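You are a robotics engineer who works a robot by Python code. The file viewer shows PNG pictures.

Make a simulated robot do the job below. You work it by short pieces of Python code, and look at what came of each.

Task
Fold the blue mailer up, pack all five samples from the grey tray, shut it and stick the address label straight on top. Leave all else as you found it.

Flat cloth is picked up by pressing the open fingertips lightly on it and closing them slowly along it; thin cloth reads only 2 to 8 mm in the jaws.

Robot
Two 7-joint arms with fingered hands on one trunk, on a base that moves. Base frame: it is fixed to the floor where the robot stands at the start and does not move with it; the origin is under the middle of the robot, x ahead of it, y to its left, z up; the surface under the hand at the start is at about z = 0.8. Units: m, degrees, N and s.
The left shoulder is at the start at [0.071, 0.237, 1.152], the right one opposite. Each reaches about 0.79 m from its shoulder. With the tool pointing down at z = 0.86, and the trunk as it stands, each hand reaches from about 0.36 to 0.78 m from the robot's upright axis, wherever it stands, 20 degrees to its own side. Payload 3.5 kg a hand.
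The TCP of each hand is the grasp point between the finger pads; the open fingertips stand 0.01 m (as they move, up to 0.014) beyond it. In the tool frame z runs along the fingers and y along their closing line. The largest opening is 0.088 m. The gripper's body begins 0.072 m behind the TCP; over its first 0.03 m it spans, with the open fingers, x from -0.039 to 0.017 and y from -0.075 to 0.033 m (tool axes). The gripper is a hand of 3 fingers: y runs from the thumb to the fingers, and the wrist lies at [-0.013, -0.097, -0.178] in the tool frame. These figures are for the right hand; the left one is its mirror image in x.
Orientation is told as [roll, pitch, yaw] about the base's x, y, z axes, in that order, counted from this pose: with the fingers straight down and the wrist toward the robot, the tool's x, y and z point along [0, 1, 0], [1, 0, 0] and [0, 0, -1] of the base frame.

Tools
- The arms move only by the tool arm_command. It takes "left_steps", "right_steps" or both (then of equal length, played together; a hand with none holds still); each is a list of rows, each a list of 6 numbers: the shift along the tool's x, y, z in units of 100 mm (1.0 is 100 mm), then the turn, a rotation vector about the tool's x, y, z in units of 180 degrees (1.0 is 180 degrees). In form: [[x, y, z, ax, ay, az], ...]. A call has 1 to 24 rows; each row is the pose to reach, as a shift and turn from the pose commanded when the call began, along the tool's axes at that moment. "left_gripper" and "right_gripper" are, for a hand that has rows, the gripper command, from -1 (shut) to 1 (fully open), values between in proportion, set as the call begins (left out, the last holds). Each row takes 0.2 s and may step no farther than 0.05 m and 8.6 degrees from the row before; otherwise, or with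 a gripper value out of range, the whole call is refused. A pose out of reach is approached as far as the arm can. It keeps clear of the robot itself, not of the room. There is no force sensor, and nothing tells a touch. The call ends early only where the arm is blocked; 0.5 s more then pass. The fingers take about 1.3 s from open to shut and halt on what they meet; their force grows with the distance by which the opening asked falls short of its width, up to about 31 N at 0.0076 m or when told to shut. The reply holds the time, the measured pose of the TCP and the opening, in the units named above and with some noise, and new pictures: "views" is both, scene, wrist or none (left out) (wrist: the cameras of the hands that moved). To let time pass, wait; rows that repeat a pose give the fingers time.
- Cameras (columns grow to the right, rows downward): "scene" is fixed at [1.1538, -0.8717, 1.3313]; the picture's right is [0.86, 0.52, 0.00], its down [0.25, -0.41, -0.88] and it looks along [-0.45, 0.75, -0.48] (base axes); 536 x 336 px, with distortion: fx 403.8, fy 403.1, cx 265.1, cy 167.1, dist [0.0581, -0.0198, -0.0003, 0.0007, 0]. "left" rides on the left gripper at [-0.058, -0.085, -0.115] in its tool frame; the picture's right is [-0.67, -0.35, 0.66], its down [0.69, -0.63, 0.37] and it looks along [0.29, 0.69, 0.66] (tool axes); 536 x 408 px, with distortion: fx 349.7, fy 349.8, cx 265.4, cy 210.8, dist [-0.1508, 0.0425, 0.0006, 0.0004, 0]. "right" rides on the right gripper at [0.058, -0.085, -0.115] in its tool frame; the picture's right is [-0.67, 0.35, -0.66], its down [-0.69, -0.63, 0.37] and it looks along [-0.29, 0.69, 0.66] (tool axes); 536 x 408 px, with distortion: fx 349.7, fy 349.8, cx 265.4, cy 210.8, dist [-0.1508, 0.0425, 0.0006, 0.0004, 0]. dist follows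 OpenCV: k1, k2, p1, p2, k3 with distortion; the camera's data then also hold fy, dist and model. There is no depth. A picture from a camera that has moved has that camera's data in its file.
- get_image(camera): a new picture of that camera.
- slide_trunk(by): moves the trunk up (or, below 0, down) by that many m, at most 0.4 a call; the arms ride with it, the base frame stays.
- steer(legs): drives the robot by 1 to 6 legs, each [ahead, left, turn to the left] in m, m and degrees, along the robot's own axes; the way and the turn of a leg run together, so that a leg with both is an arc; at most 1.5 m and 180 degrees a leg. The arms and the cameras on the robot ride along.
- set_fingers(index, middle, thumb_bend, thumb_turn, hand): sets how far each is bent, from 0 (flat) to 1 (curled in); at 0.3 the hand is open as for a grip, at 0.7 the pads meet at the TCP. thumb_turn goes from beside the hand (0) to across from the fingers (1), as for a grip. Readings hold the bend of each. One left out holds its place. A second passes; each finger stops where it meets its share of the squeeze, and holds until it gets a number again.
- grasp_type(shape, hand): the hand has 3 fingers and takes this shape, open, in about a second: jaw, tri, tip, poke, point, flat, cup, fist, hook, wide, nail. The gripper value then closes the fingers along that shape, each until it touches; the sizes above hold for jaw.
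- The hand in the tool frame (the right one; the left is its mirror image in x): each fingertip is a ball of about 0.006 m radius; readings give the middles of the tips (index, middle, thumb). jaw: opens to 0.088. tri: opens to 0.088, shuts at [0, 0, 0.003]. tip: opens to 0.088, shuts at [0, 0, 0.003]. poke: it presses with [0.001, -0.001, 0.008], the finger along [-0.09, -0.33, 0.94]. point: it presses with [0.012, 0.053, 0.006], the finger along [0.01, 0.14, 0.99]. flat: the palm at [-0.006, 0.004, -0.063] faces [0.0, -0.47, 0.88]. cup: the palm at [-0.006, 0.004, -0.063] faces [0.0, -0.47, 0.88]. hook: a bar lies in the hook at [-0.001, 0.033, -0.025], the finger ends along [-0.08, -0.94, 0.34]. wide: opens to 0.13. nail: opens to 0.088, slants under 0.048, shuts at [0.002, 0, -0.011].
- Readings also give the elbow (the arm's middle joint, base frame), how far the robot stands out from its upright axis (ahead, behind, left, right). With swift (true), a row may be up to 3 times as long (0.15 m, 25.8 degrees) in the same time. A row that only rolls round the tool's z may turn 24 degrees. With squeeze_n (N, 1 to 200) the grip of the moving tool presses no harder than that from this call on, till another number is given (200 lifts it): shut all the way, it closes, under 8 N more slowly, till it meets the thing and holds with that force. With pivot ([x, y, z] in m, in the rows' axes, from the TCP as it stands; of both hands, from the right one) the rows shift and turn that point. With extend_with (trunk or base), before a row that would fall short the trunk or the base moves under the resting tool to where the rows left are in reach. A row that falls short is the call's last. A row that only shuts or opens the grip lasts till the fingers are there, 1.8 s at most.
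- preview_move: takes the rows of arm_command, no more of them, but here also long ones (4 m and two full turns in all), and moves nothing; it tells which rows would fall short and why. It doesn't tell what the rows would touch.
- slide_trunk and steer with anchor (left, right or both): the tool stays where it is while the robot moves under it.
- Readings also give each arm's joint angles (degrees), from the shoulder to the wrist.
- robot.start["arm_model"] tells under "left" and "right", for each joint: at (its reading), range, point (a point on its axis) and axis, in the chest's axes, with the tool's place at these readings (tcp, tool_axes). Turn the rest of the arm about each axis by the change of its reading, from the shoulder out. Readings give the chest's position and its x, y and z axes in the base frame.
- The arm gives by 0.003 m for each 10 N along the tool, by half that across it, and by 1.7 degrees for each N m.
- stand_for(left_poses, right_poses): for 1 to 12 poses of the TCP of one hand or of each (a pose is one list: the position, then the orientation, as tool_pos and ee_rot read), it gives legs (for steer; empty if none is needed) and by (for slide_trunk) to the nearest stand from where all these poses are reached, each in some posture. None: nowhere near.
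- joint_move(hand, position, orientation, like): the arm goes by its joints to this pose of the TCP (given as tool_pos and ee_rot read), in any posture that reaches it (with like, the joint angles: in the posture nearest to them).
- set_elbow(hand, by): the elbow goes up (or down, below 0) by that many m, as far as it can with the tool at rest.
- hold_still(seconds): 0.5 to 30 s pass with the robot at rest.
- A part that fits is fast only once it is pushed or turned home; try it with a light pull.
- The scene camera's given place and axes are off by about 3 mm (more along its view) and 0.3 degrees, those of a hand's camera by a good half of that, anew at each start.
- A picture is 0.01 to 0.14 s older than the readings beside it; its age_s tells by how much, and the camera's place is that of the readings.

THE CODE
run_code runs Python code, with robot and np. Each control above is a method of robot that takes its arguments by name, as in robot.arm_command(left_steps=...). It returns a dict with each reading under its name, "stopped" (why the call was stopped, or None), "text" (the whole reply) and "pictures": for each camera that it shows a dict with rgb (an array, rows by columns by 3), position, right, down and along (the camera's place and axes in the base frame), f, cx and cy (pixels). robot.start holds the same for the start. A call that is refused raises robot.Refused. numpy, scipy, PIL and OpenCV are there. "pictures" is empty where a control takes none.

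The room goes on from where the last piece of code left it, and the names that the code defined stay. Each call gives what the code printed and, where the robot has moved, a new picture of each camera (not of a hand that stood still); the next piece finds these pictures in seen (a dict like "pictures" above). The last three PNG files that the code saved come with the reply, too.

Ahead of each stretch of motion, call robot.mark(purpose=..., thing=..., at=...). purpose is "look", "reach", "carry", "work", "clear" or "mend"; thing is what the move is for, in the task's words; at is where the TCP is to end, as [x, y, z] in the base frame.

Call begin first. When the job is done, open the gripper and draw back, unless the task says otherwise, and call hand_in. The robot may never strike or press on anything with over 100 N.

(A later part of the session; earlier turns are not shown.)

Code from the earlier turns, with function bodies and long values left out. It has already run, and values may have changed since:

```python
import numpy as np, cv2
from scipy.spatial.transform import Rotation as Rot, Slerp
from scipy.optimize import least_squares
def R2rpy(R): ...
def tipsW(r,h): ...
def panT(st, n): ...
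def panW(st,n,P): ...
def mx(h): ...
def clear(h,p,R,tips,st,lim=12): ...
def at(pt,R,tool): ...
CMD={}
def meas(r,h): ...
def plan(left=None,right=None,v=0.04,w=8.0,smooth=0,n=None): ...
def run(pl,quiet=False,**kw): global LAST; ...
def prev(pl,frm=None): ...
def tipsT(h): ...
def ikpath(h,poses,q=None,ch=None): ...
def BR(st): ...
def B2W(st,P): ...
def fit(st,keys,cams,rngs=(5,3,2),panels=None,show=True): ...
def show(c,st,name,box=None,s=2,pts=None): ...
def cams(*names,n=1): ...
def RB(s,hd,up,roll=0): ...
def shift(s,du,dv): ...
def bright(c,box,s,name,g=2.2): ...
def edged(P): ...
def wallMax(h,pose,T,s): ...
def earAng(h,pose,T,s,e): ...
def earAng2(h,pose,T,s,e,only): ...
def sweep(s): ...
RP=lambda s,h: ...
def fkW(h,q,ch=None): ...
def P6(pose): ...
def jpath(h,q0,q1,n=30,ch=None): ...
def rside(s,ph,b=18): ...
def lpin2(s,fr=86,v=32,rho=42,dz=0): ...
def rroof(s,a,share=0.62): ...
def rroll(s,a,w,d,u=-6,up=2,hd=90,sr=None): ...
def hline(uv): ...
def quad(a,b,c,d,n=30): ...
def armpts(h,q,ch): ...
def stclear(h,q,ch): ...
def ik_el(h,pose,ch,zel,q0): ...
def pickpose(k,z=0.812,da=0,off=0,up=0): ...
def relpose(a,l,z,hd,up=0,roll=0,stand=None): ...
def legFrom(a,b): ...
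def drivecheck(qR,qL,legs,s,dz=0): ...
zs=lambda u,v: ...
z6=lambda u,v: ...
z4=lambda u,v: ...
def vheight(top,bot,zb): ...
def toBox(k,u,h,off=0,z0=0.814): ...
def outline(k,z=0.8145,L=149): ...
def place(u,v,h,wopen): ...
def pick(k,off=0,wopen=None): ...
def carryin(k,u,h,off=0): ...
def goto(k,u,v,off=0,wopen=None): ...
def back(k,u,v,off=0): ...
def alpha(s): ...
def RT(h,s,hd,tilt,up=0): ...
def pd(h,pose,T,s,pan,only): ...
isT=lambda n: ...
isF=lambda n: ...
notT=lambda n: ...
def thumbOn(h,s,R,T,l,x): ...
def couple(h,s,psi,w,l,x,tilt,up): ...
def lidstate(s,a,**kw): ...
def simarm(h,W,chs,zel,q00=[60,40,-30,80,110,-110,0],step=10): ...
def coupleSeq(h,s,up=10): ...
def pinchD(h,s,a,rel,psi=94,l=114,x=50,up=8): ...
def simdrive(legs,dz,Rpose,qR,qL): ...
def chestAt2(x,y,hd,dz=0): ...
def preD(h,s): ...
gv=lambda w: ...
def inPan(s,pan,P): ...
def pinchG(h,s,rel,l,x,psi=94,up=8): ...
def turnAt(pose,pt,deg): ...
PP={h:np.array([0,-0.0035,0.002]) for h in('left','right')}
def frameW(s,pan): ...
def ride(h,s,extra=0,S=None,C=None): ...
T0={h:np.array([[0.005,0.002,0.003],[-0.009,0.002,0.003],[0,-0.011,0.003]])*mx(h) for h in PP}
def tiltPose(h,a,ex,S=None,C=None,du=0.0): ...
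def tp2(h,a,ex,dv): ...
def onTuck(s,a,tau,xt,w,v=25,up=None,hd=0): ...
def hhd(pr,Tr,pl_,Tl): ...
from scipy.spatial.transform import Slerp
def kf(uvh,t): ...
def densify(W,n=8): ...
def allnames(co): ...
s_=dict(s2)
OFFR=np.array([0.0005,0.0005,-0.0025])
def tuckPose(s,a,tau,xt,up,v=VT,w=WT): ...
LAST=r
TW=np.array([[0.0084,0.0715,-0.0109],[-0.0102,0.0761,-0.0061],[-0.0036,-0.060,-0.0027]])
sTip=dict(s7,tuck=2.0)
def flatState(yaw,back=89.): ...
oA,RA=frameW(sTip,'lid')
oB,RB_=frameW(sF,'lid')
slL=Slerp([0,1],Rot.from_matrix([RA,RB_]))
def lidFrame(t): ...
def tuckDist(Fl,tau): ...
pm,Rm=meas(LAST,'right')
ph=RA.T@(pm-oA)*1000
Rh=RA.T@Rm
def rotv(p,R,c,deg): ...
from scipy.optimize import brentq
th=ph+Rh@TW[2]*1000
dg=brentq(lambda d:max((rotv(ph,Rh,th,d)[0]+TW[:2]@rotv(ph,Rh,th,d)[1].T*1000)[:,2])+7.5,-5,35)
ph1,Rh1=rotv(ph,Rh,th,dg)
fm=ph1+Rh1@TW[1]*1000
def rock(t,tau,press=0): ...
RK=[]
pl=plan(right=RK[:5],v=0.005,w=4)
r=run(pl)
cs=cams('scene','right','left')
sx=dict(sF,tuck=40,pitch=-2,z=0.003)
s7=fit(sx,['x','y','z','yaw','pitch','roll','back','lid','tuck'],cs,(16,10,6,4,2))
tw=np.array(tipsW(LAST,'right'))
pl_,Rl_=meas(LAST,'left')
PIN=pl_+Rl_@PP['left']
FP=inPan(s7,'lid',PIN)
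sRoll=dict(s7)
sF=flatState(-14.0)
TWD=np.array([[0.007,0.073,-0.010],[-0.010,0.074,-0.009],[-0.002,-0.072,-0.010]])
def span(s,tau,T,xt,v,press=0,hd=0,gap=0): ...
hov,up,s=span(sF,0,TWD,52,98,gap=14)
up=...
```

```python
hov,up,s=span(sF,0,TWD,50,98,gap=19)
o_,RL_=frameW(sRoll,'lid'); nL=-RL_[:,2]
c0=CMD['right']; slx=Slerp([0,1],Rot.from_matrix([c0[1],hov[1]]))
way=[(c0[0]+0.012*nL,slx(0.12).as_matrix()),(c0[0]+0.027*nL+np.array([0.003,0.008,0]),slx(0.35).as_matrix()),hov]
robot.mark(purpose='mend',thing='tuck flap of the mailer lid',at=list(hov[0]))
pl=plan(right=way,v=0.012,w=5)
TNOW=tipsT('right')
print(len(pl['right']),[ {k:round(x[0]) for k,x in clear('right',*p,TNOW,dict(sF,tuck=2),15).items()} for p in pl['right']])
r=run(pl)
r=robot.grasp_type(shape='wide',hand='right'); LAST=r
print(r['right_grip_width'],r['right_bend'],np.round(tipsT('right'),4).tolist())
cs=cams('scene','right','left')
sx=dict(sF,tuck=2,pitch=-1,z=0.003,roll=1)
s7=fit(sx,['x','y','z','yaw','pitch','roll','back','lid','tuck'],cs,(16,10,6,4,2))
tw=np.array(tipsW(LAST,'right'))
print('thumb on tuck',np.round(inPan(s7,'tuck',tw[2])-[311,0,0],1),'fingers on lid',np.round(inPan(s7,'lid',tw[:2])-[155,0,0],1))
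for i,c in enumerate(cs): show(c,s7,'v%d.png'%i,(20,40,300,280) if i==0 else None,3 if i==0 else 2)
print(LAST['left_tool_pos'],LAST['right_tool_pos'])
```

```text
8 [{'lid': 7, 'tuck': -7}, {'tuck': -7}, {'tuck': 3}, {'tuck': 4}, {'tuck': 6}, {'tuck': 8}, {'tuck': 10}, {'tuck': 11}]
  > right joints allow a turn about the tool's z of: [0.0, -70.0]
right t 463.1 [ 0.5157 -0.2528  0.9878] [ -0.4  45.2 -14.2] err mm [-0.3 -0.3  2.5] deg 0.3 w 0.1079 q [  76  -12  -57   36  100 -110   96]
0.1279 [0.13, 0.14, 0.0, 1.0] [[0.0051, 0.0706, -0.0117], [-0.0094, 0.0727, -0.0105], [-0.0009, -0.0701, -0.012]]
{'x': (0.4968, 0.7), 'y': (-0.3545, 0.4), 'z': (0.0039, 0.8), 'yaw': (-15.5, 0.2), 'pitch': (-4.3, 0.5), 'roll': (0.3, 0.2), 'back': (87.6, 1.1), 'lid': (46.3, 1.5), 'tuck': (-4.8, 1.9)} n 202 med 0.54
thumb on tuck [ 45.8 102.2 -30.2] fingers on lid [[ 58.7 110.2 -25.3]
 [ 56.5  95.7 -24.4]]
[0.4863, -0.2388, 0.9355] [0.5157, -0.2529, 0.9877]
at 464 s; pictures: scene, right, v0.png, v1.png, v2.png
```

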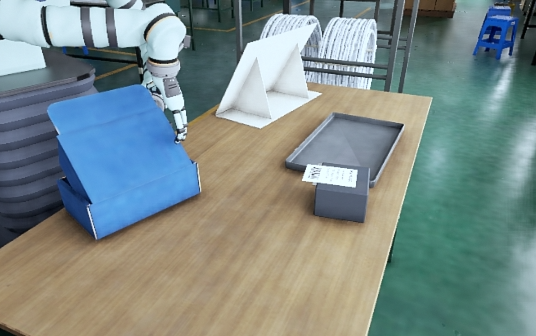

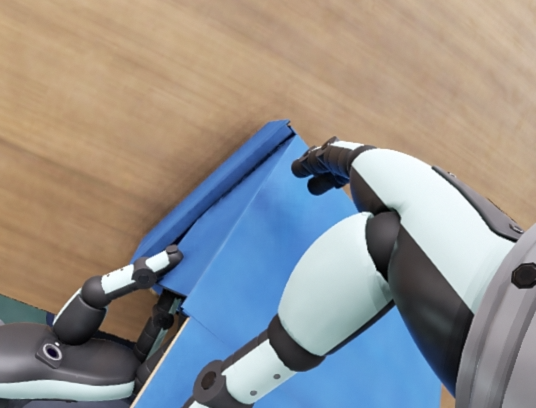

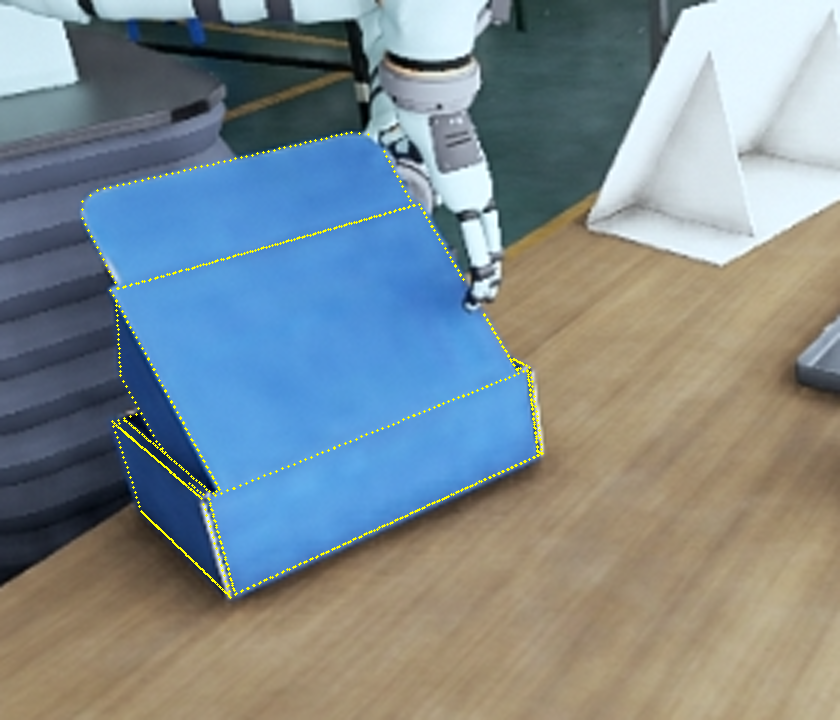

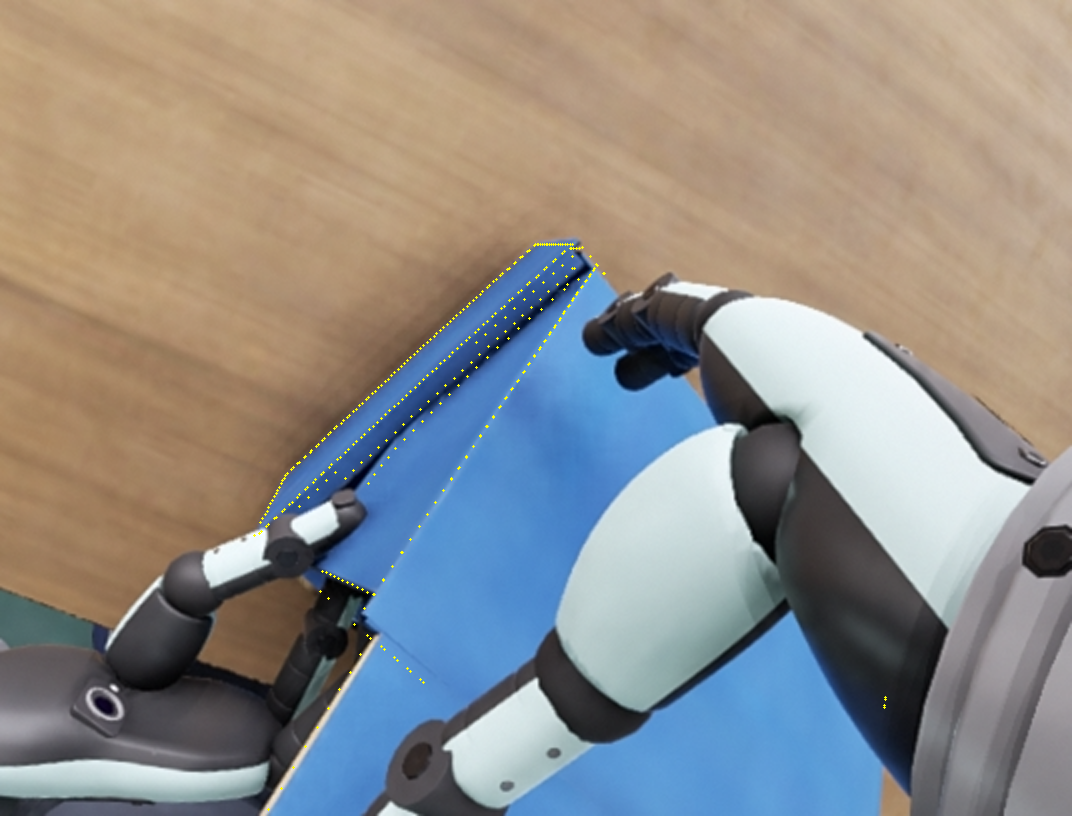

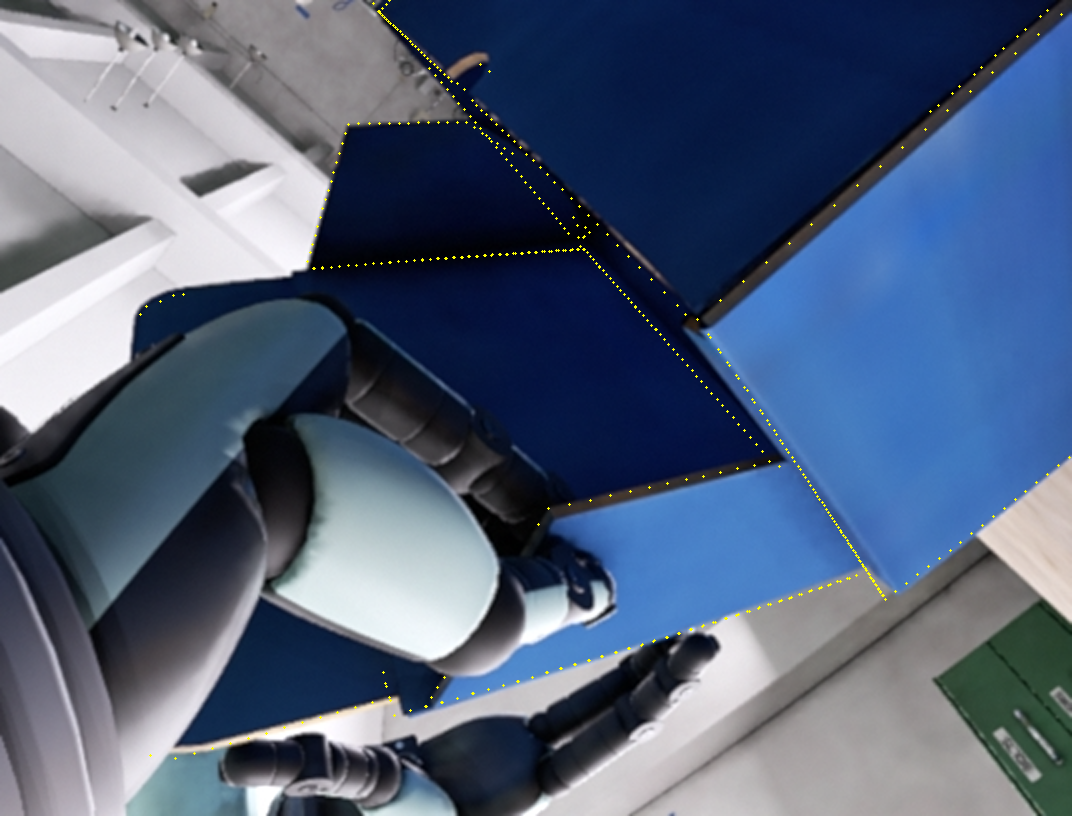

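```python
TWD=np.array([[0.0051,0.0715,-0.0112],[-0.0094,0.0727,-0.0105],[-0.0009,-0.0705,-0.0115]])
pl_,Rl_=meas(LAST,'left'); PIN=pl_+Rl_@PP['left']; FP=inPan(s7,'lid',PIN); print('pinch in lid frame',np.round(FP,1))
sF=flatState(-15.3,back=88.5); print({k:round(sF[k],4) for k in('x','y','yaw','back','lid')},alpha(sF))
OFFR=np.array([0.0003,0.0003,-0.0024])
RK=[]
for tau,xt,pr in((-6,52,0),(0,52,3),(14,53,4),(30,53,4),(46,53,4)):
    pose,up,s=span(sF,tau,TWD,xt,97,press=pr); RK.append((pose[0]+OFFR,pose[1])); print(tau,round(up,1),np.round(pose[0],4),np.round(inPan(s,'lid',pose[0]+TWD@pose[1].T)[:2]-[155,0,0]).tolist())
robot.mark(purpose='work',thing='tuck flap of the mailer lid',at=list(RK[-1][0]))
pl=plan(right=RK,v=0.006,w=3.5)
print(len(pl['right']))
r=run(pl)
print(r['right_bend'],np.round(tipsT('right'),4).tolist(),r['left_tool_pos'])
cs=cams('scene','right','left')
sx=dict(sF,tuck=40)
s7=fit(sx,['x','y','z','yaw','pitch','roll','back','lid','tuck'],cs,(16,10,6,4,2))
tw=np.array(tipsW(LAST,'right'))
print('thumb on tuck',np.round(inPan(s7,'tuck',tw[2])-[311,0,0],1),'fingers on lid',np.round(inPan(s7,'lid',tw[:2])-[155,0,0],1))
for i,c in enumerate(cs): show(c,s7,'v%d.png'%i,(20,40,300,280) if i==0 else None,3 if i==0 else 2)
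```

```text
pinch in lid frame [272.5 112.8  41.3]
{'x': np.float64(0.4877), 'y': np.float64(-0.3525), 'yaw': -15.3, 'back': 88.5, 'lid': np.float64(44.5712)} 43.07115330470475
-6 -48.7 [ 0.501  -0.2547  0.9772] [[65.0, 103.0, -8.0], [64.0, 88.0, -8.0]]
0 -47.7 [ 0.4974 -0.2537  0.9749] [[66.0, 103.0, -5.0], [65.0, 89.0, -5.0]]
14 -42.9 [ 0.4922 -0.2522  0.9704] [[68.0, 103.0, -4.0], [66.0, 89.0, -4.0]]
30 -37.1 [ 0.4896 -0.2516  0.9627] [[66.0, 103.0, -4.0], [64.0, 88.0, -4.0]]
46 -31.8 [ 0.4898 -0.2516  0.9532] [[61.0, 103.0, -4.0], [60.0, 88.0, -3.0]]
10
  > right joints allow a turn about the tool's z of: [20.0, -100.0]
right t 466.5 [ 0.4915 -0.2518  0.9556] [  0.   31.8 -15.6] err mm [ 1.4 -0.5  4.8] deg 0.3 w 0.1297 q [ 80  -2 -85  63 101 -90 112]
[0.13, 0.15, 0.0, 1.0] [[0.0055, 0.0715, -0.0119], [-0.0093, 0.0708, -0.0109], [-0.0002, -0.0713, -0.0138]] [0.4839, -0.2382, 0.9304]
{'x': (0.4912, 0.8), 'y': (-0.3551, 0.7), 'z': (0.0017, 0.8), 'yaw': (-16.0, 0.2), 'pitch': (-2.1, 0.5), 'roll': (0.0, 0.2), 'back': (86.3, 1.2), 'lid': (50.0, 1.4), 'tuck': (27.0, 1.4)} n 179 med 0.35
thumb on tuck [49.1 98.9 -6.7] fingers on lid [[ 61.8 105.4  -6.1]
 [ 62.2  90.6  -5.1]]
at 467 s; pictures: scene, right, left, v0.png, v1.png, v2.png
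```

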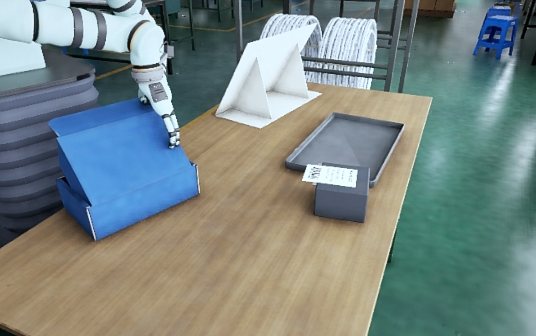

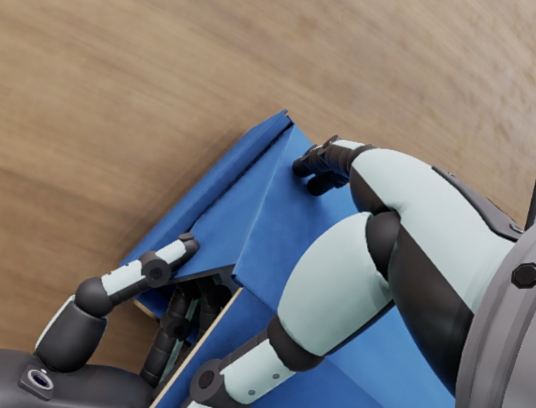

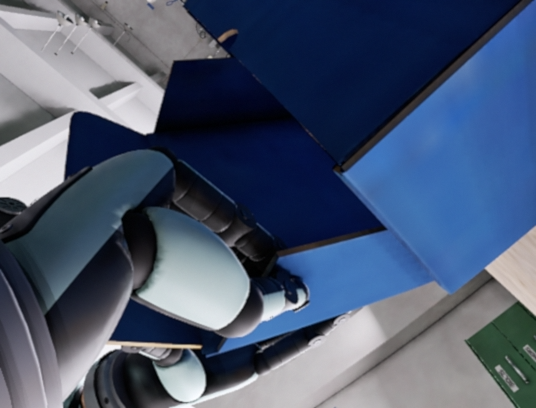

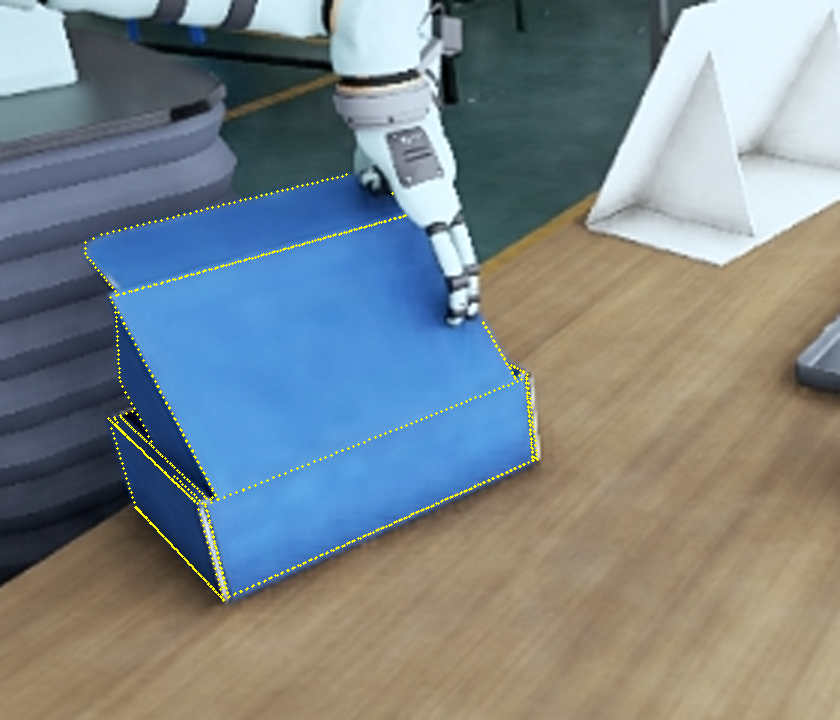

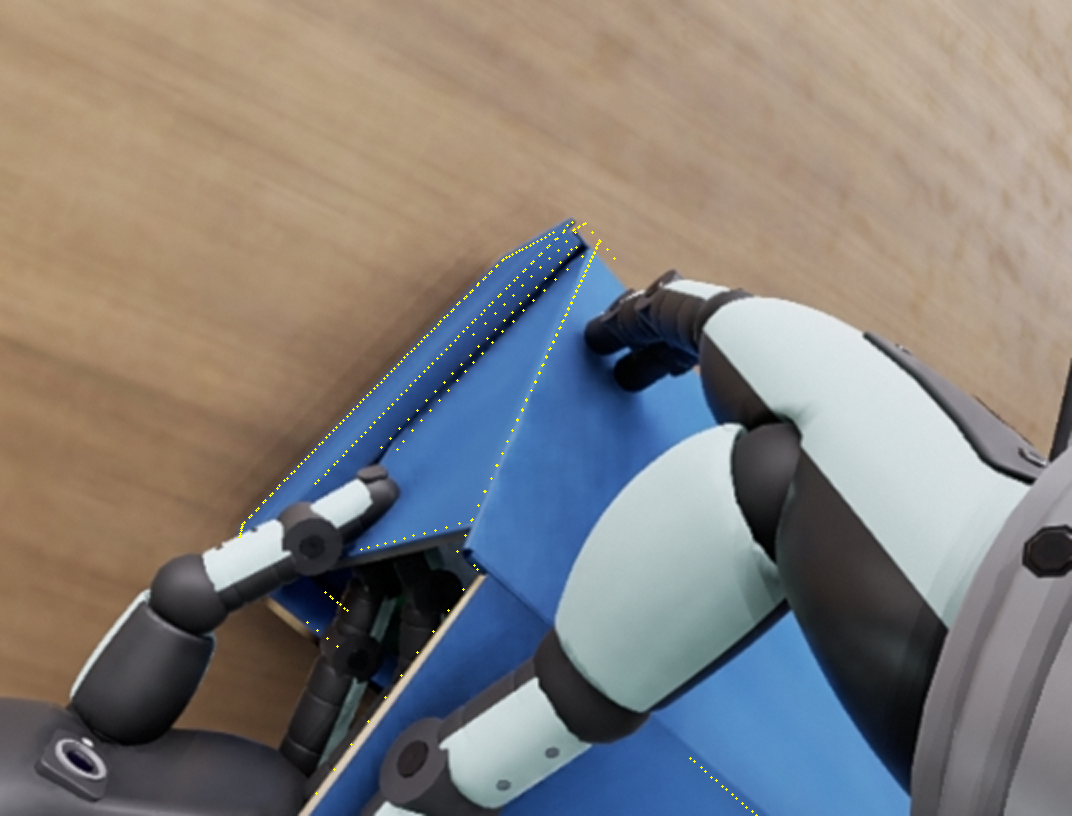

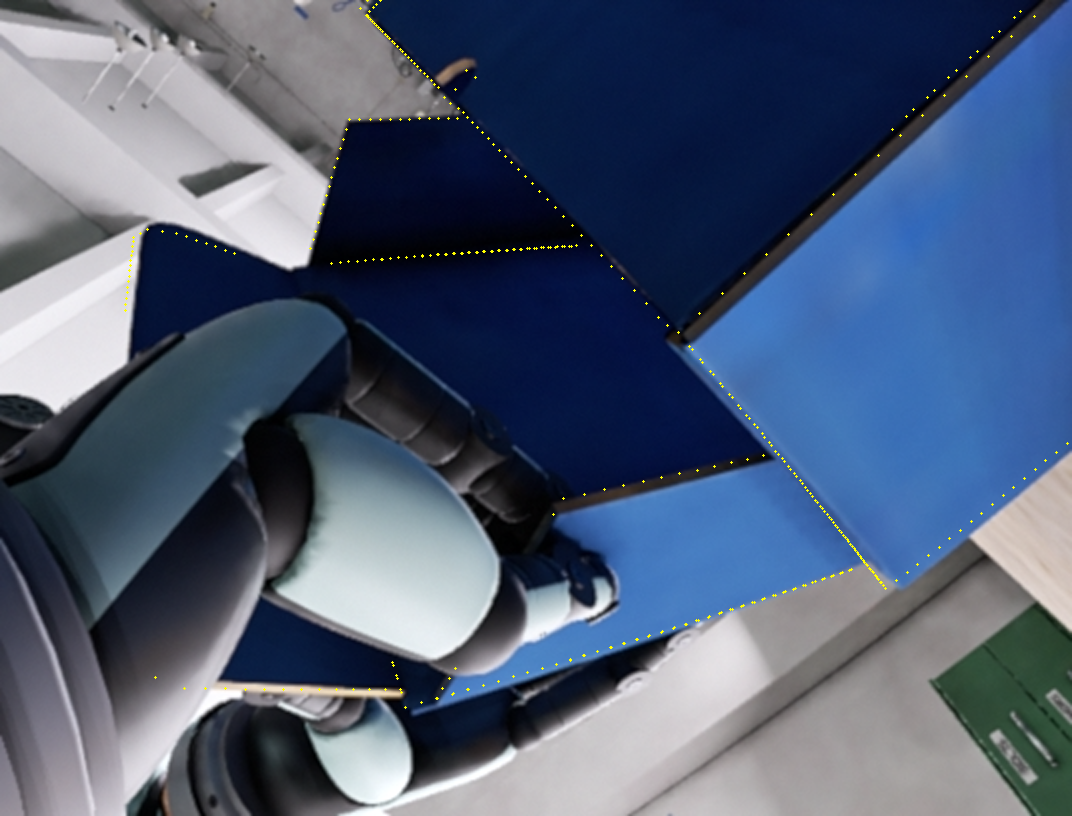

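```python
sN=dict(s7)
pl_,Rl_=meas(LAST,'left'); PIN=pl_+Rl_@PP['left']; FP=inPan(sN,'lid',PIN); print('pinch in lid frame',np.round(FP-[155,0,0],1),np.round(tipsT('left'),4).tolist(),LAST['left_ee_rot'],np.round((pl_-CMD['left'][0])*1000,1))
def exrot(pose,deg,s):
    c=pose[0]+pose[1]@PP['left']; E=Rot.from_rotvec(-np.radians(deg)*(BR(s)@np.array([0,1.,0]))).as_matrix(); return (c+E@(pose[0]-c),E@pose[1])
for ex in (0,6,12):
    P_=exrot((pl_,Rl_),ex,sN)
    print(ex,[(tau,round(pd('left',P_,T0['left'],dict(sN,tuck=tau),'tuck',lambda n:True)[0])) for tau in(50,60,70,80,90)],{k:(round(x[0],1),x[1]) for k,x in clear('left',*P_,T0['left'],sN,40).items() if k not in('dustL','tuck')})
    cam=P_[0]+P_[1]@np.array([-0.058,-0.085,-0.115]); print('   cam',np.round(cam,3),round(edged(cam)), np.round(ikpath('left',[P_])[0][0]))
print([round(edged(p)) for p in B2W(sN,np.array([[-79,125,0],[-79,-125,0]]))])
for tau in (27,45,60,72,80):
    pose,up,s=span(sN,tau,TWD,50,99); print(tau,round(up,1),np.round(pose[0],4),np.round(inPan(s,'lid',pose[0]+TWD@pose[1].T)[:2]-[155,0,0]).tolist(),hhd(pose,TWD,(pl_,Rl_),T0['left']),{k:(round(x[0],1),x[1]) for k,x in clear('right',*pose,TWD,s,10).items()})
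print(np.round(meas(LAST,'right')[0],4),np.round(CMD['right'][0],4))
```

```text
pinch in lid frame [120.2 113.9  42.8] [[-0.0048, -0.0016, 0.0021], [0.0087, 0.0002, -0.0001], [-0.0008, -0.0097, 0.0019]] [86.5, 0.4, -104.5] [-3.2 -1.4 -2.9]
0 [(50, 18), (60, 8), (70, 2), (80, -6), (90, -7)] {'front': (38.4, 't1'), 'lid': (27.5, 'm3'), 'outL': (38.6, 't1'), 'strL': (37.1, 't1'), 'inL': (38.8, 't1')}
   cam [ 0.391 -0.126  0.88 ] 50 [-14.  39. -34. 109.   2.  15. -76.]
6 [(50, 26), (60, 16), (70, 7), (80, -2), (90, -8)] {'front': (33.4, 't1'), 'lid': (28.0, 'm3'), 'eFL': (35.4, 't1'), 'outL': (33.5, 't1'), 'strL': (32.5, 't1'), 'inL': (34.3, 't1'), 'table': (38.8, 'cam')}
   cam [ 0.396 -0.128  0.868] 56 [-14.  36. -34. 104.  -2.  24. -82.]
12 [(50, 34), (60, 23), (70, 13), (80, 2), (90, -7)] {'front': (28.0, 't1'), 'lid': (28.6, 'm3'), 'eFL': (30.1, 't1'), 'outL': (27.7, 't1'), 'strL': (27.4, 't1'), 'inL': (29.3, 't1'), 'table': (25.6, 'cam')}
   cam [ 0.403 -0.13   0.856] 62 [-14.  33. -33. 100.  -6.  33. -87.]
[100, 7]
27 -31.7 [ 0.4915 -0.2513  0.959 ] [[64.0, 105.0, -8.0], [63.0, 90.0, -8.0]] (49, 't2', 'palm2') {'lid': (0.0, 'm3'), 'tuck': (-0.8, 't2'), 'dustL': (5.0, 'i3')}
45 -26.0 [ 0.492  -0.2515  0.9493] [[60.0, 105.0, -8.0], [58.0, 90.0, -7.0]] (34, 't2', 'palm2') {'lid': (-0.0, 'm3'), 'tuck': (-0.8, 't2'), 'dustL': (4.9, 'i3')}
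60 -22.0 [ 0.4952 -0.2524  0.9403] [[54.0, 105.0, -8.0], [52.0, 90.0, -7.0]] (24, 't2', 'palm2') {'lid': (-0.0, 'm3'), 'tuck': (-0.8, 't2'), 'dustL': (4.8, 'i3')}
72 -19.6 [ 0.4994 -0.2536  0.9327] [[47.0, 105.0, -8.0], [45.0, 90.0, -8.0]] (17, 't2', 'm1') {'lid': (-1.0, 't1'), 'tuck': (-3.0, 't1'), 'dustL': (4.8, 'i3')}
80 -18.4 [ 0.5031 -0.2546  0.9277] [[41.0, 105.0, -8.0], [40.0, 90.0, -8.0]] (13, 't2', 'm1') {'lid': (-6.6, 't1'), 'tuck': (-8.2, 't1'), 'dustL': (3.5, 't1')}
[ 0.4915 -0.2518  0.9556] [ 0.4901 -0.2513  0.9508]
at 467 s; pictures: none, as the robot has not moved
```

```python
pm,Rm=meas(LAST,'right'); offNow=CMD['right'][0]-pm; print(np.round(offNow*1000,1))
PIN0=CMD['left'][0]+CMD['left'][1]@PP['left']+np.array([-0.001,-0.001,0.0])
PIN=PIN0; sU=flatState(-15.8,back=87.5); print({k:round(sU[k],4) for k in('x','y','yaw','back','lid')},alpha(sU))
RK=[];LK=[]
for tau,pr,ex in((40,0.5,5),(52,0,10),(62,-1,12)):
    pose,up,s=span(sN,tau,TWD,50.5,98.5,press=pr); RK.append((pose[0]+offNow,pose[1])); LK.append(exrot(CMD['left'],ex,sN)); print(tau,round(up,1),np.round(RK[-1][0],4))
for tau,up in((74,-17),(80,-12.5)):
    s=dict(sU,tuck=tau); pose=at(panW(s,'tuck',(311+51,98,-7.5)),RB(s,0,up),TWD[2])
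    print(tau,np.round(pose[0]+OFFR,4),np.round(inPan(s,'lid',pose[0]+TWD@pose[1].T)[:2]-[155,0,0]).tolist(),hhd(pose,TWD,LK[-1],T0['left']),{k:(round(x[0],1),x[1]) for k,x in clear('right',*pose,TWD,s,10).items()},round(pd('left',LK[-1],T0['left'],s,'tuck',lambda n:True)[0],1),np.round(pd('right',pose,TWD,s,'tuck',lambda n:n=='t1')[0],1))
    RK.append((pose[0]+OFFR,pose[1])); LK.append(LK[-1])
print([np.round(p[0]+p[1]@TWD[2],4).tolist() for p in [CMD['right']]+RK])
pl=plan(left=LK,right=RK,v=0.006,w=3.5); print(len(pl['right']),prev(pl))
```

```text
[-1.4  0.5 -4.8]
{'x': np.float64(0.4892), 'y': np.float64(-0.3535), 'yaw': -15.8, 'back': 87.5, 'lid': np.float64(47.1531)} 44.65312233217617
40 -27.6 [ 0.4895 -0.2512  0.9473]
52 -23.8 [ 0.4913 -0.2517  0.9404]
62 -20.9 [ 0.4942 -0.2525  0.9347]
74 [ 0.5053 -0.2549  0.9368] [[52.0, 104.0, -20.0], [51.0, 90.0, -20.0]] (25, 't2', 'm1') {'lid': (2.9, 't1'), 'tuck': (-0.8, 't2')} 13.0 0.2
80 [ 0.5095 -0.2561  0.937 ] [[53.0, 104.0, -28.0], [51.0, 89.0, -28.0]] (20, 't2', 'm1') {'lid': (1.8, 't1'), 'tuck': (-0.9, 't1')} 6.1 -0.9
[[0.4379, -0.238, 0.9977], [0.4343, -0.2363, 0.9901], [0.4336, -0.236, 0.9794], [0.4346, -0.2363, 0.9706], [0.4434, -0.2383, 0.9684], [0.4454, -0.2389, 0.9635]]
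8 every row is in reach
left fingertips at the last pose, as now bent (base frame): [[0.489, -0.239, 0.929], [0.485, -0.239, 0.942], [0.491, -0.23, 0.933]]
right fingertips at the last pose, as now bent (base frame): [[0.58, -0.271, 0.935], [0.576, -0.285, 0.934], [0.445, -0.238, 0.967]]
at 467 s; pictures: scene
```

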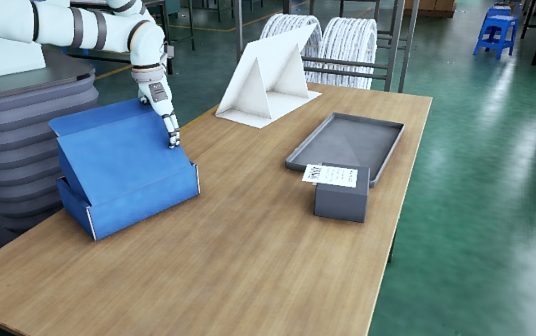

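```python
robot.mark(purpose='work',thing='tuck flap of the mailer lid',at=list(RK[2][0]))
pl=plan(left=LK[:3],right=RK[:3],v=0.005,w=3)
print(len(pl['right']))
r=run(pl)
print(r['right_bend'],np.round(tipsT('right'),4).tolist())
cs=cams('scene','right','left')
sx=dict(sN,tuck=62)
s7=fit(sx,['x','y','z','yaw','pitch','roll','back','lid','tuck'],cs,(16,10,6,4,2))
tw=np.array(tipsW(LAST,'right'))
print('thumb on tuck',np.round(inPan(s7,'tuck',tw[2])-[311,0,0],1),'fingers on lid',np.round(inPan(s7,'lid',tw[:2])-[155,0,0],1))
for i,c in enumerate(cs): show(c,s7,'v%d.png'%i,(20,40,300,280) if i==0 else None,3 if i==0 else 2)
pl_,Rl_=meas(LAST,'left'); print([(tau,round(pd('left',(pl_,Rl_),T0['left'],dict(s7,tuck=tau),'tuck',lambda n:True)[0])) for tau in(60,70,80,90)],np.round(inPan(s7,'lid',pl_+Rl_@PP['left'])-[155,0,0],1))
```

```text
6
  > left joints allow a turn about the tool's z of: [230.0, -100.0]
  > right joints allow a turn about the tool's z of: [30.0, -110.0]
left t 468.3 [ 0.4857 -0.2385  0.9307] [  98.5   -0.2 -104.6] err mm [-1.4 -1.6 -2.2] deg 0.6 w 0.0001 q [-13  35 -34 100  -4  34 -89]
right t 468.3 [ 0.4952 -0.2532  0.9403] [ -0.3  21.5 -16.4] err mm [ 1.  -0.7  5.6] deg 0.7 w 0.1295 q [ 81  -2 -90  68  90 -87 122]
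[0.13, 0.16, 0.0, 1.0] [[0.0055, 0.0715, -0.0119], [-0.0093, 0.0704, -0.0109], [-0.0006, -0.071, -0.0128]]
{'x': (0.4905, 0.9), 'y': (-0.3544, 0.7), 'z': (-0.0014, 0.7), 'yaw': (-17.6, 0.2), 'pitch': (-0.4, 0.6), 'roll': (0.8, 0.2), 'back': (90.9, 1.3), 'lid': (42.1, 1.6), 'tuck': (67.2, 1.2)} n 171 med 0.28
thumb on tuck [58.5 98.6 -7.8] fingers on lid [[ 56.4 106.7  -8.4]
 [ 57.   91.9  -7.5]]
[(60, 34), (70, 23), (80, 11), (90, 1)] [117.3 114.5  47.5]
at 468 s; pictures: scene, right, left, v0.png, v1.png, v2.png
```

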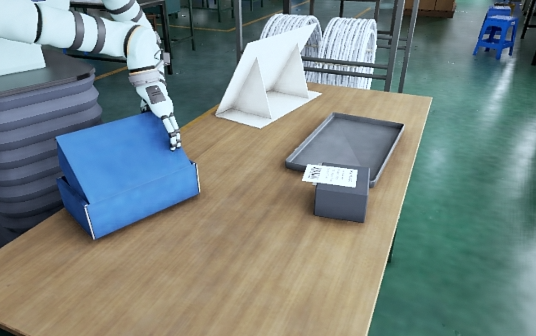

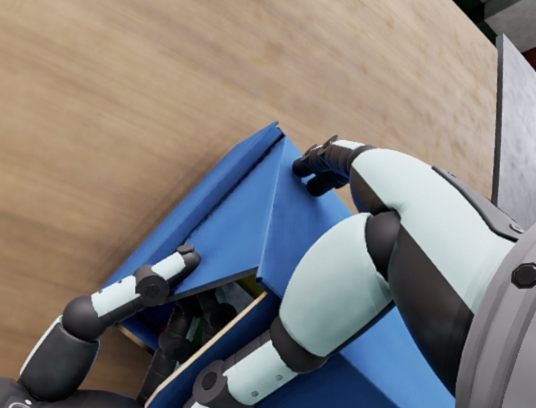

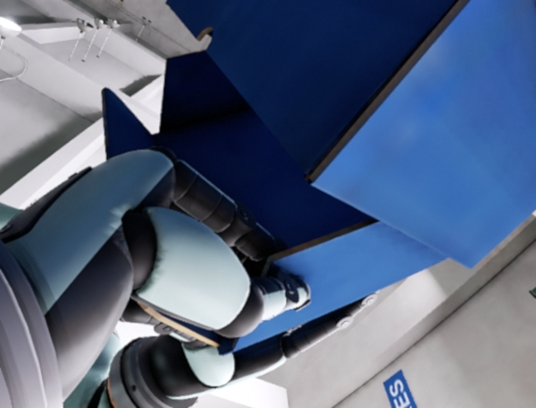

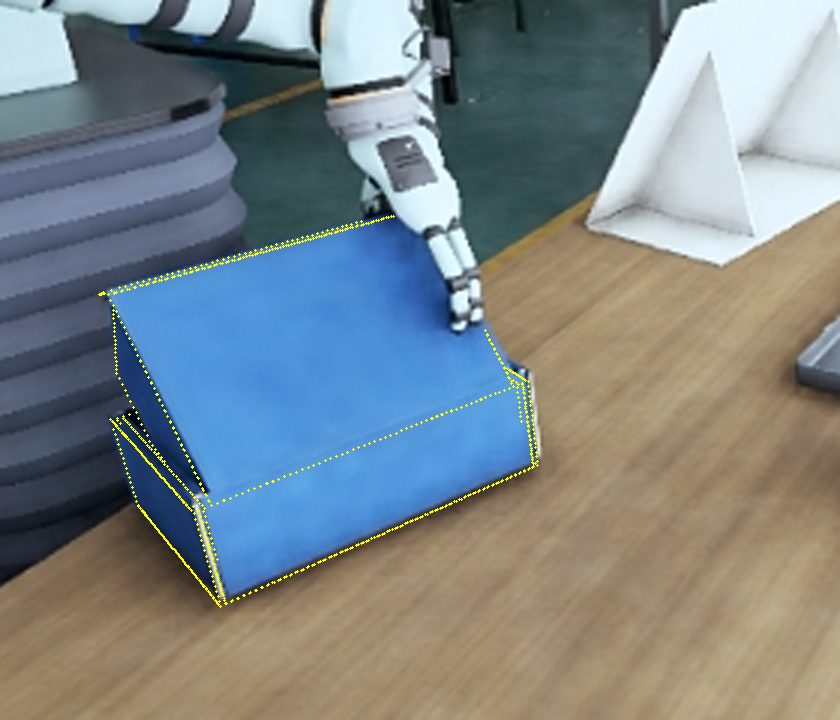

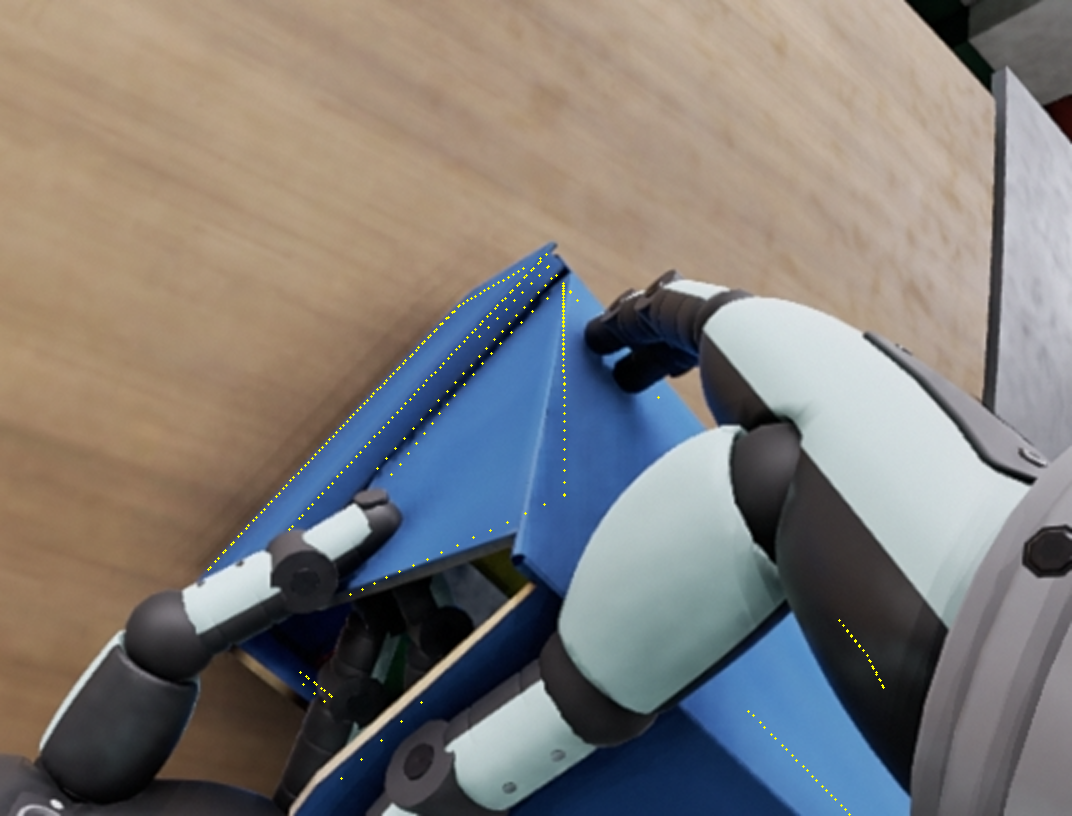

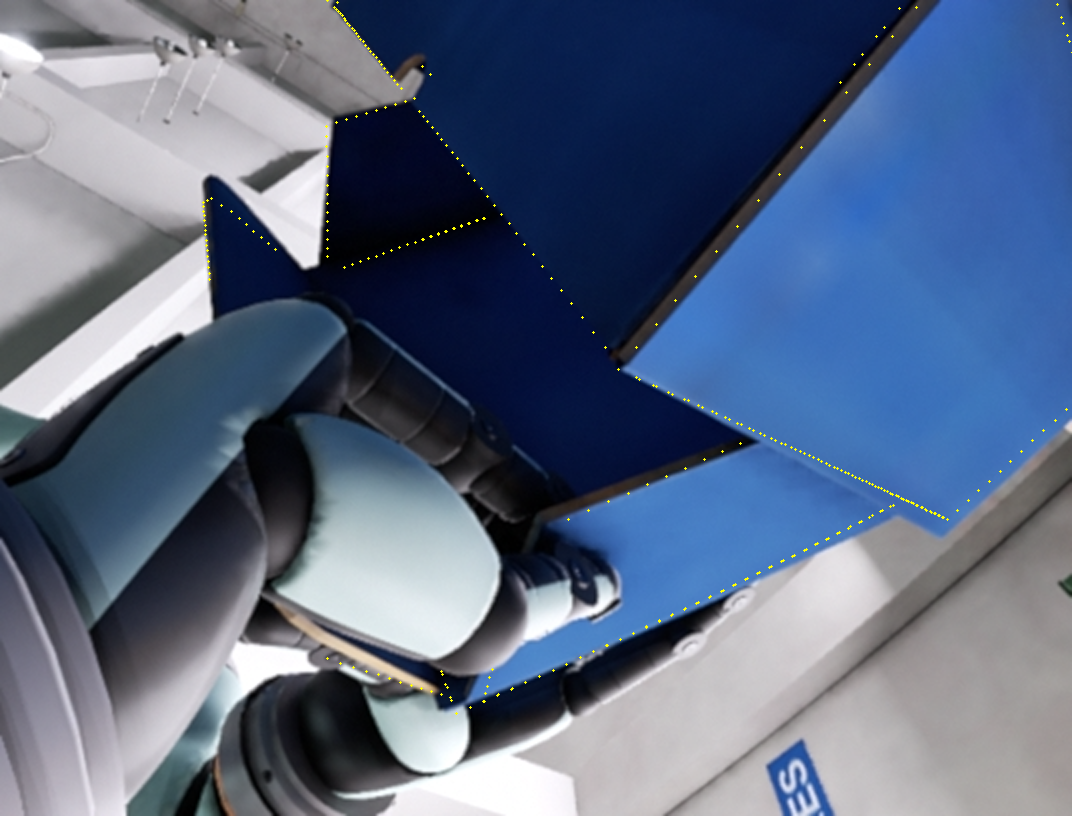

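```python
res=[]
for ld,tk in((50,62),(48,66),(52,58)):
    sx=dict(sN,tuck=tk,lid=ld,yaw=-16.6)
    t_=fit(sx,['x','y','z','yaw','pitch','roll','back','lid','tuck'],cs,(6,4,2,2)); res.append(t_)
    print('   ',np.round(inPan(t_,'lid',pl_+Rl_@PP['left'])-[155,0,0],1),np.round(inPan(t_,'tuck',tw[2])-[311,0,0],1),np.round(inPan(t_,'lid',tw[:2])-[155,0,0],1).tolist())
s7=res[0]
for i,c in enumerate(cs): show(c,s7,'v%d.png'%i,(20,40,300,280) if i==0 else None,3 if i==0 else 2)
```

```text
{'x': (0.4929, 0.8), 'y': (-0.3548, 0.6), 'z': (0.0025, 0.8), 'yaw': (-17.4, 0.2), 'pitch': (-3.7, 0.6), 'roll': (0.7, 0.2), 'back': (86.4, 1.0), 'lid': (49.0, 1.3), 'tuck': (61.7, 1.1)} n 163 med 0.23
    [118.5 114.   44.4] [50.9 98.2 -7.9] [[52.4, 105.9, -5.3], [53.1, 91.1, -4.4]]
{'x': (0.4932, 0.8), 'y': (-0.3548, 0.6), 'z': (0.0031, 0.9), 'yaw': (-17.4, 0.2), 'pitch': (-4.1, 0.6), 'roll': (0.7, 0.2), 'back': (85.6, 1.2), 'lid': (50.3, 1.5), 'tuck': (66.8, 0.9)} n 153 med 0.35
    [119.1 113.8  43.6] [ 48.4  98.  -13.7] [[52.3, 105.7, -5.0], [52.9, 90.9, -4.0]]
{'x': (0.4929, 0.8), 'y': (-0.3547, 0.6), 'z': (0.0026, 0.8), 'yaw': (-17.4, 0.2), 'pitch': (-3.8, 0.6), 'roll': (0.7, 0.2), 'back': (86.2, 1.1), 'lid': (49.1, 1.4), 'tuck': (61.6, 1.1)} n 162 med 0.25
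    [118.5 113.9  44.3] [50.8 98.2 -7.9] [[52.4, 105.9, -5.3], [53.0, 91.0, -4.3]]
at 468 s; pictures: v0.png, v1.png, v2.png
```

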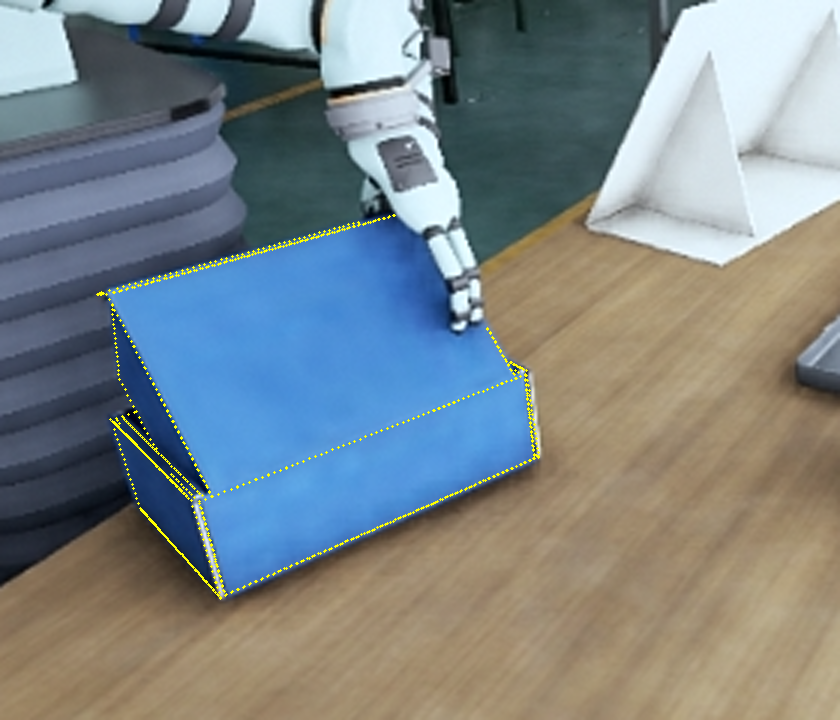

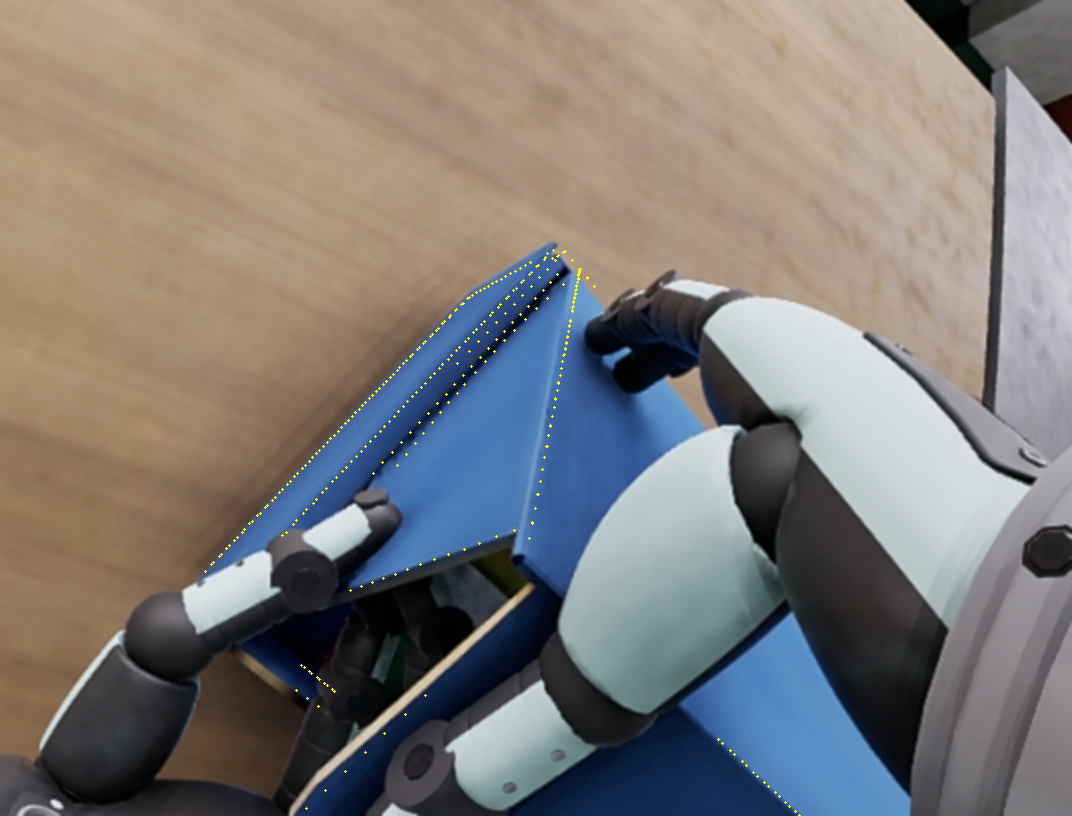

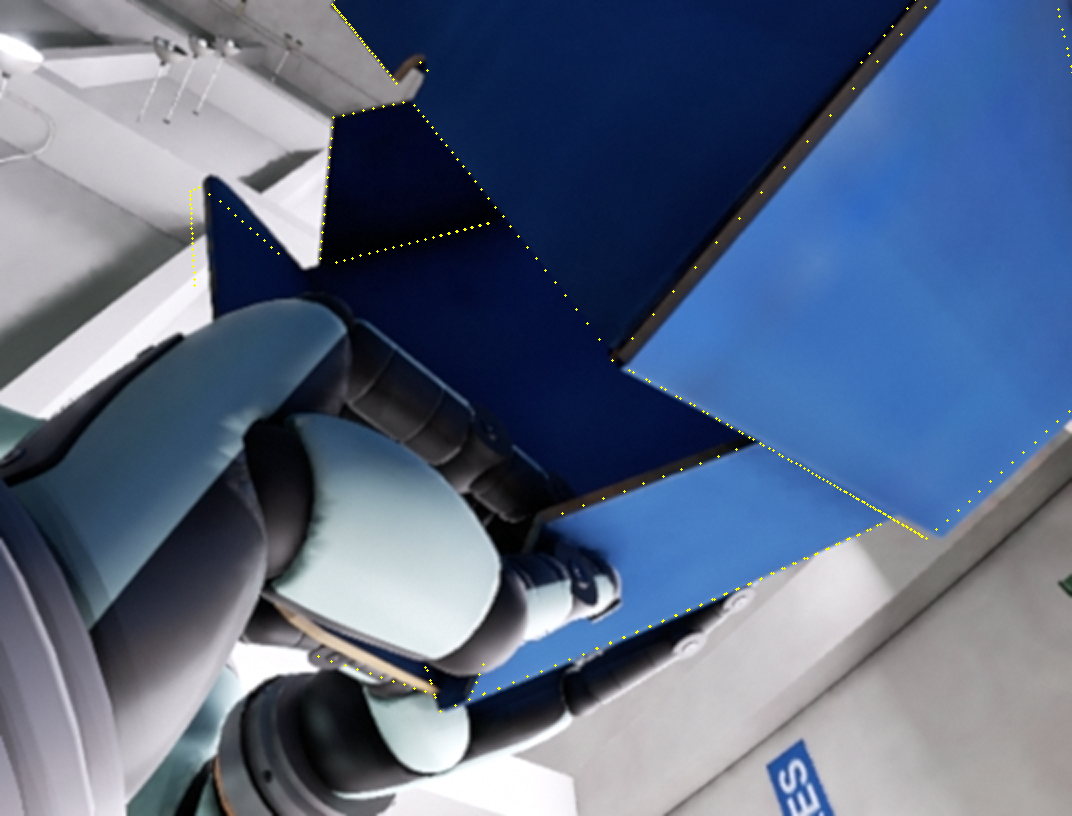

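```python
sN=dict(s7)
FP=np.array([155+118.5,114,44.])
PIN=CMD['left'][0]+CMD['left'][1]@PP['left']+np.array([-0.001,-0.0014,0.0]); sU=flatState(-17.4,back=88); sU=dict(sU); print({k:round(sU[k],4) for k in('x','y','yaw','back','lid')},alpha(sU))
OFFR=np.array([0.0,0.0005,-0.003])
RK=[]
for tau,up in((75,-16),(82,-11.5)):
    s=dict(sU,tuck=tau); pose=at(panW(s,'tuck',(311+52,98,-7.5)),RB(s,1,up),TWD[2])
    print(tau,np.round(pose[0]+OFFR,4),np.round(inPan(s,'lid',pose[0]+TWD@pose[1].T)[:2]-[155,0,0]).tolist(),hhd(pose,TWD,CMD['left'],T0['left']),{k:(round(x[0],1),x[1]) for k,x in clear('right',*pose,TWD,s,10).items()},round(pd('left',CMD['left'],T0['left'],s,'tuck',lambda n:True)[0],1))
    RK.append((pose[0]+OFFR,pose[1]))
print([np.round(p[0]+p[1]@TWD[2],4).tolist() for p in [CMD['right']]+RK])
robot.mark(purpose='work',thing='tuck flap of the mailer lid',at=list(RK[-1][0]))
pl=plan(right=RK,v=0.005,w=3)
r=run(pl); print(len(pl['right']),r['left_tool_pos'])
cs=cams('scene','right','left')
sx=dict(sU,tuck=80,pitch=-1.5,z=0.002)
s7=fit(sx,['x','y','z','yaw','pitch','roll','back','lid','tuck'],cs,(10,6,4,2))
tw=np.array(tipsW(LAST,'right')); pl_,Rl_=meas(LAST,'left')
print('thumb on tuck',np.round(inPan(s7,'tuck',tw[2])-[311,0,0],1),'fingers on lid',np.round(inPan(s7,'lid',tw[:2])-[155,0,0],1),np.round(inPan(s7,'lid',pl_+Rl_@PP['left'])-[155,0,0],1))
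for i,c in enumerate(cs): show(c,s7,'v%d.png'%i,(20,40,300,280) if i==0 else None,3 if i==0 else 2)
```

```text
{'x': np.float64(0.4853), 'y': np.float64(-0.3537), 'yaw': -17.4, 'back': 88, 'lid': np.float64(45.618)} 43.618016520649974
75 [ 0.5051 -0.2546  0.9389] [[54.0, 106.0, -23.0], [53.0, 92.0, -23.0]] (26, 't2', 'm1') {'lid': (4.2, 't1'), 'tuck': (-0.8, 't2')} 15.0
82 [ 0.5096 -0.256   0.9382] [[54.0, 106.0, -30.0], [53.0, 92.0, -31.0]] (21, 't2', 'm1') {'lid': (2.0, 't1'), 'tuck': (-0.8, 't2')} 7.1
[[0.4346, -0.2363, 0.9706], [0.4428, -0.2372, 0.9694], [0.4453, -0.238, 0.9635]]
  > right joints allow a turn about the tool's z of: [30.0, -120.0]
right t 469.7 [ 0.5087 -0.256   0.9423] [  0.1  12.1 -16.3] err mm [-0.9 -0.   4.1] deg 0.6 w 0.1294 q [ 82  -2 -93  72  82 -89 130]
5 [0.4877, -0.2367, 0.932]
{'x': (0.4931, 0.9), 'y': (-0.3511, 0.7), 'z': (-0.0003, 0.9), 'yaw': (-16.3, 0.2), 'pitch': (-0.9, 0.7), 'roll': (1.3, 0.2), 'back': (86.3, 1.1), 'lid': (49.2, 1.2), 'tuck': (79.5, 0.7)} n 148 med 0.24
thumb on tuck [ 49.7  98.6 -13.3] fingers on lid [[ 55.9 104.1 -27. ]
 [ 56.1  88.7 -26.2]] [120.8 114.6  44.2]
at 470 s; pictures: scene, right, v0.png, v1.png, v2.png
```

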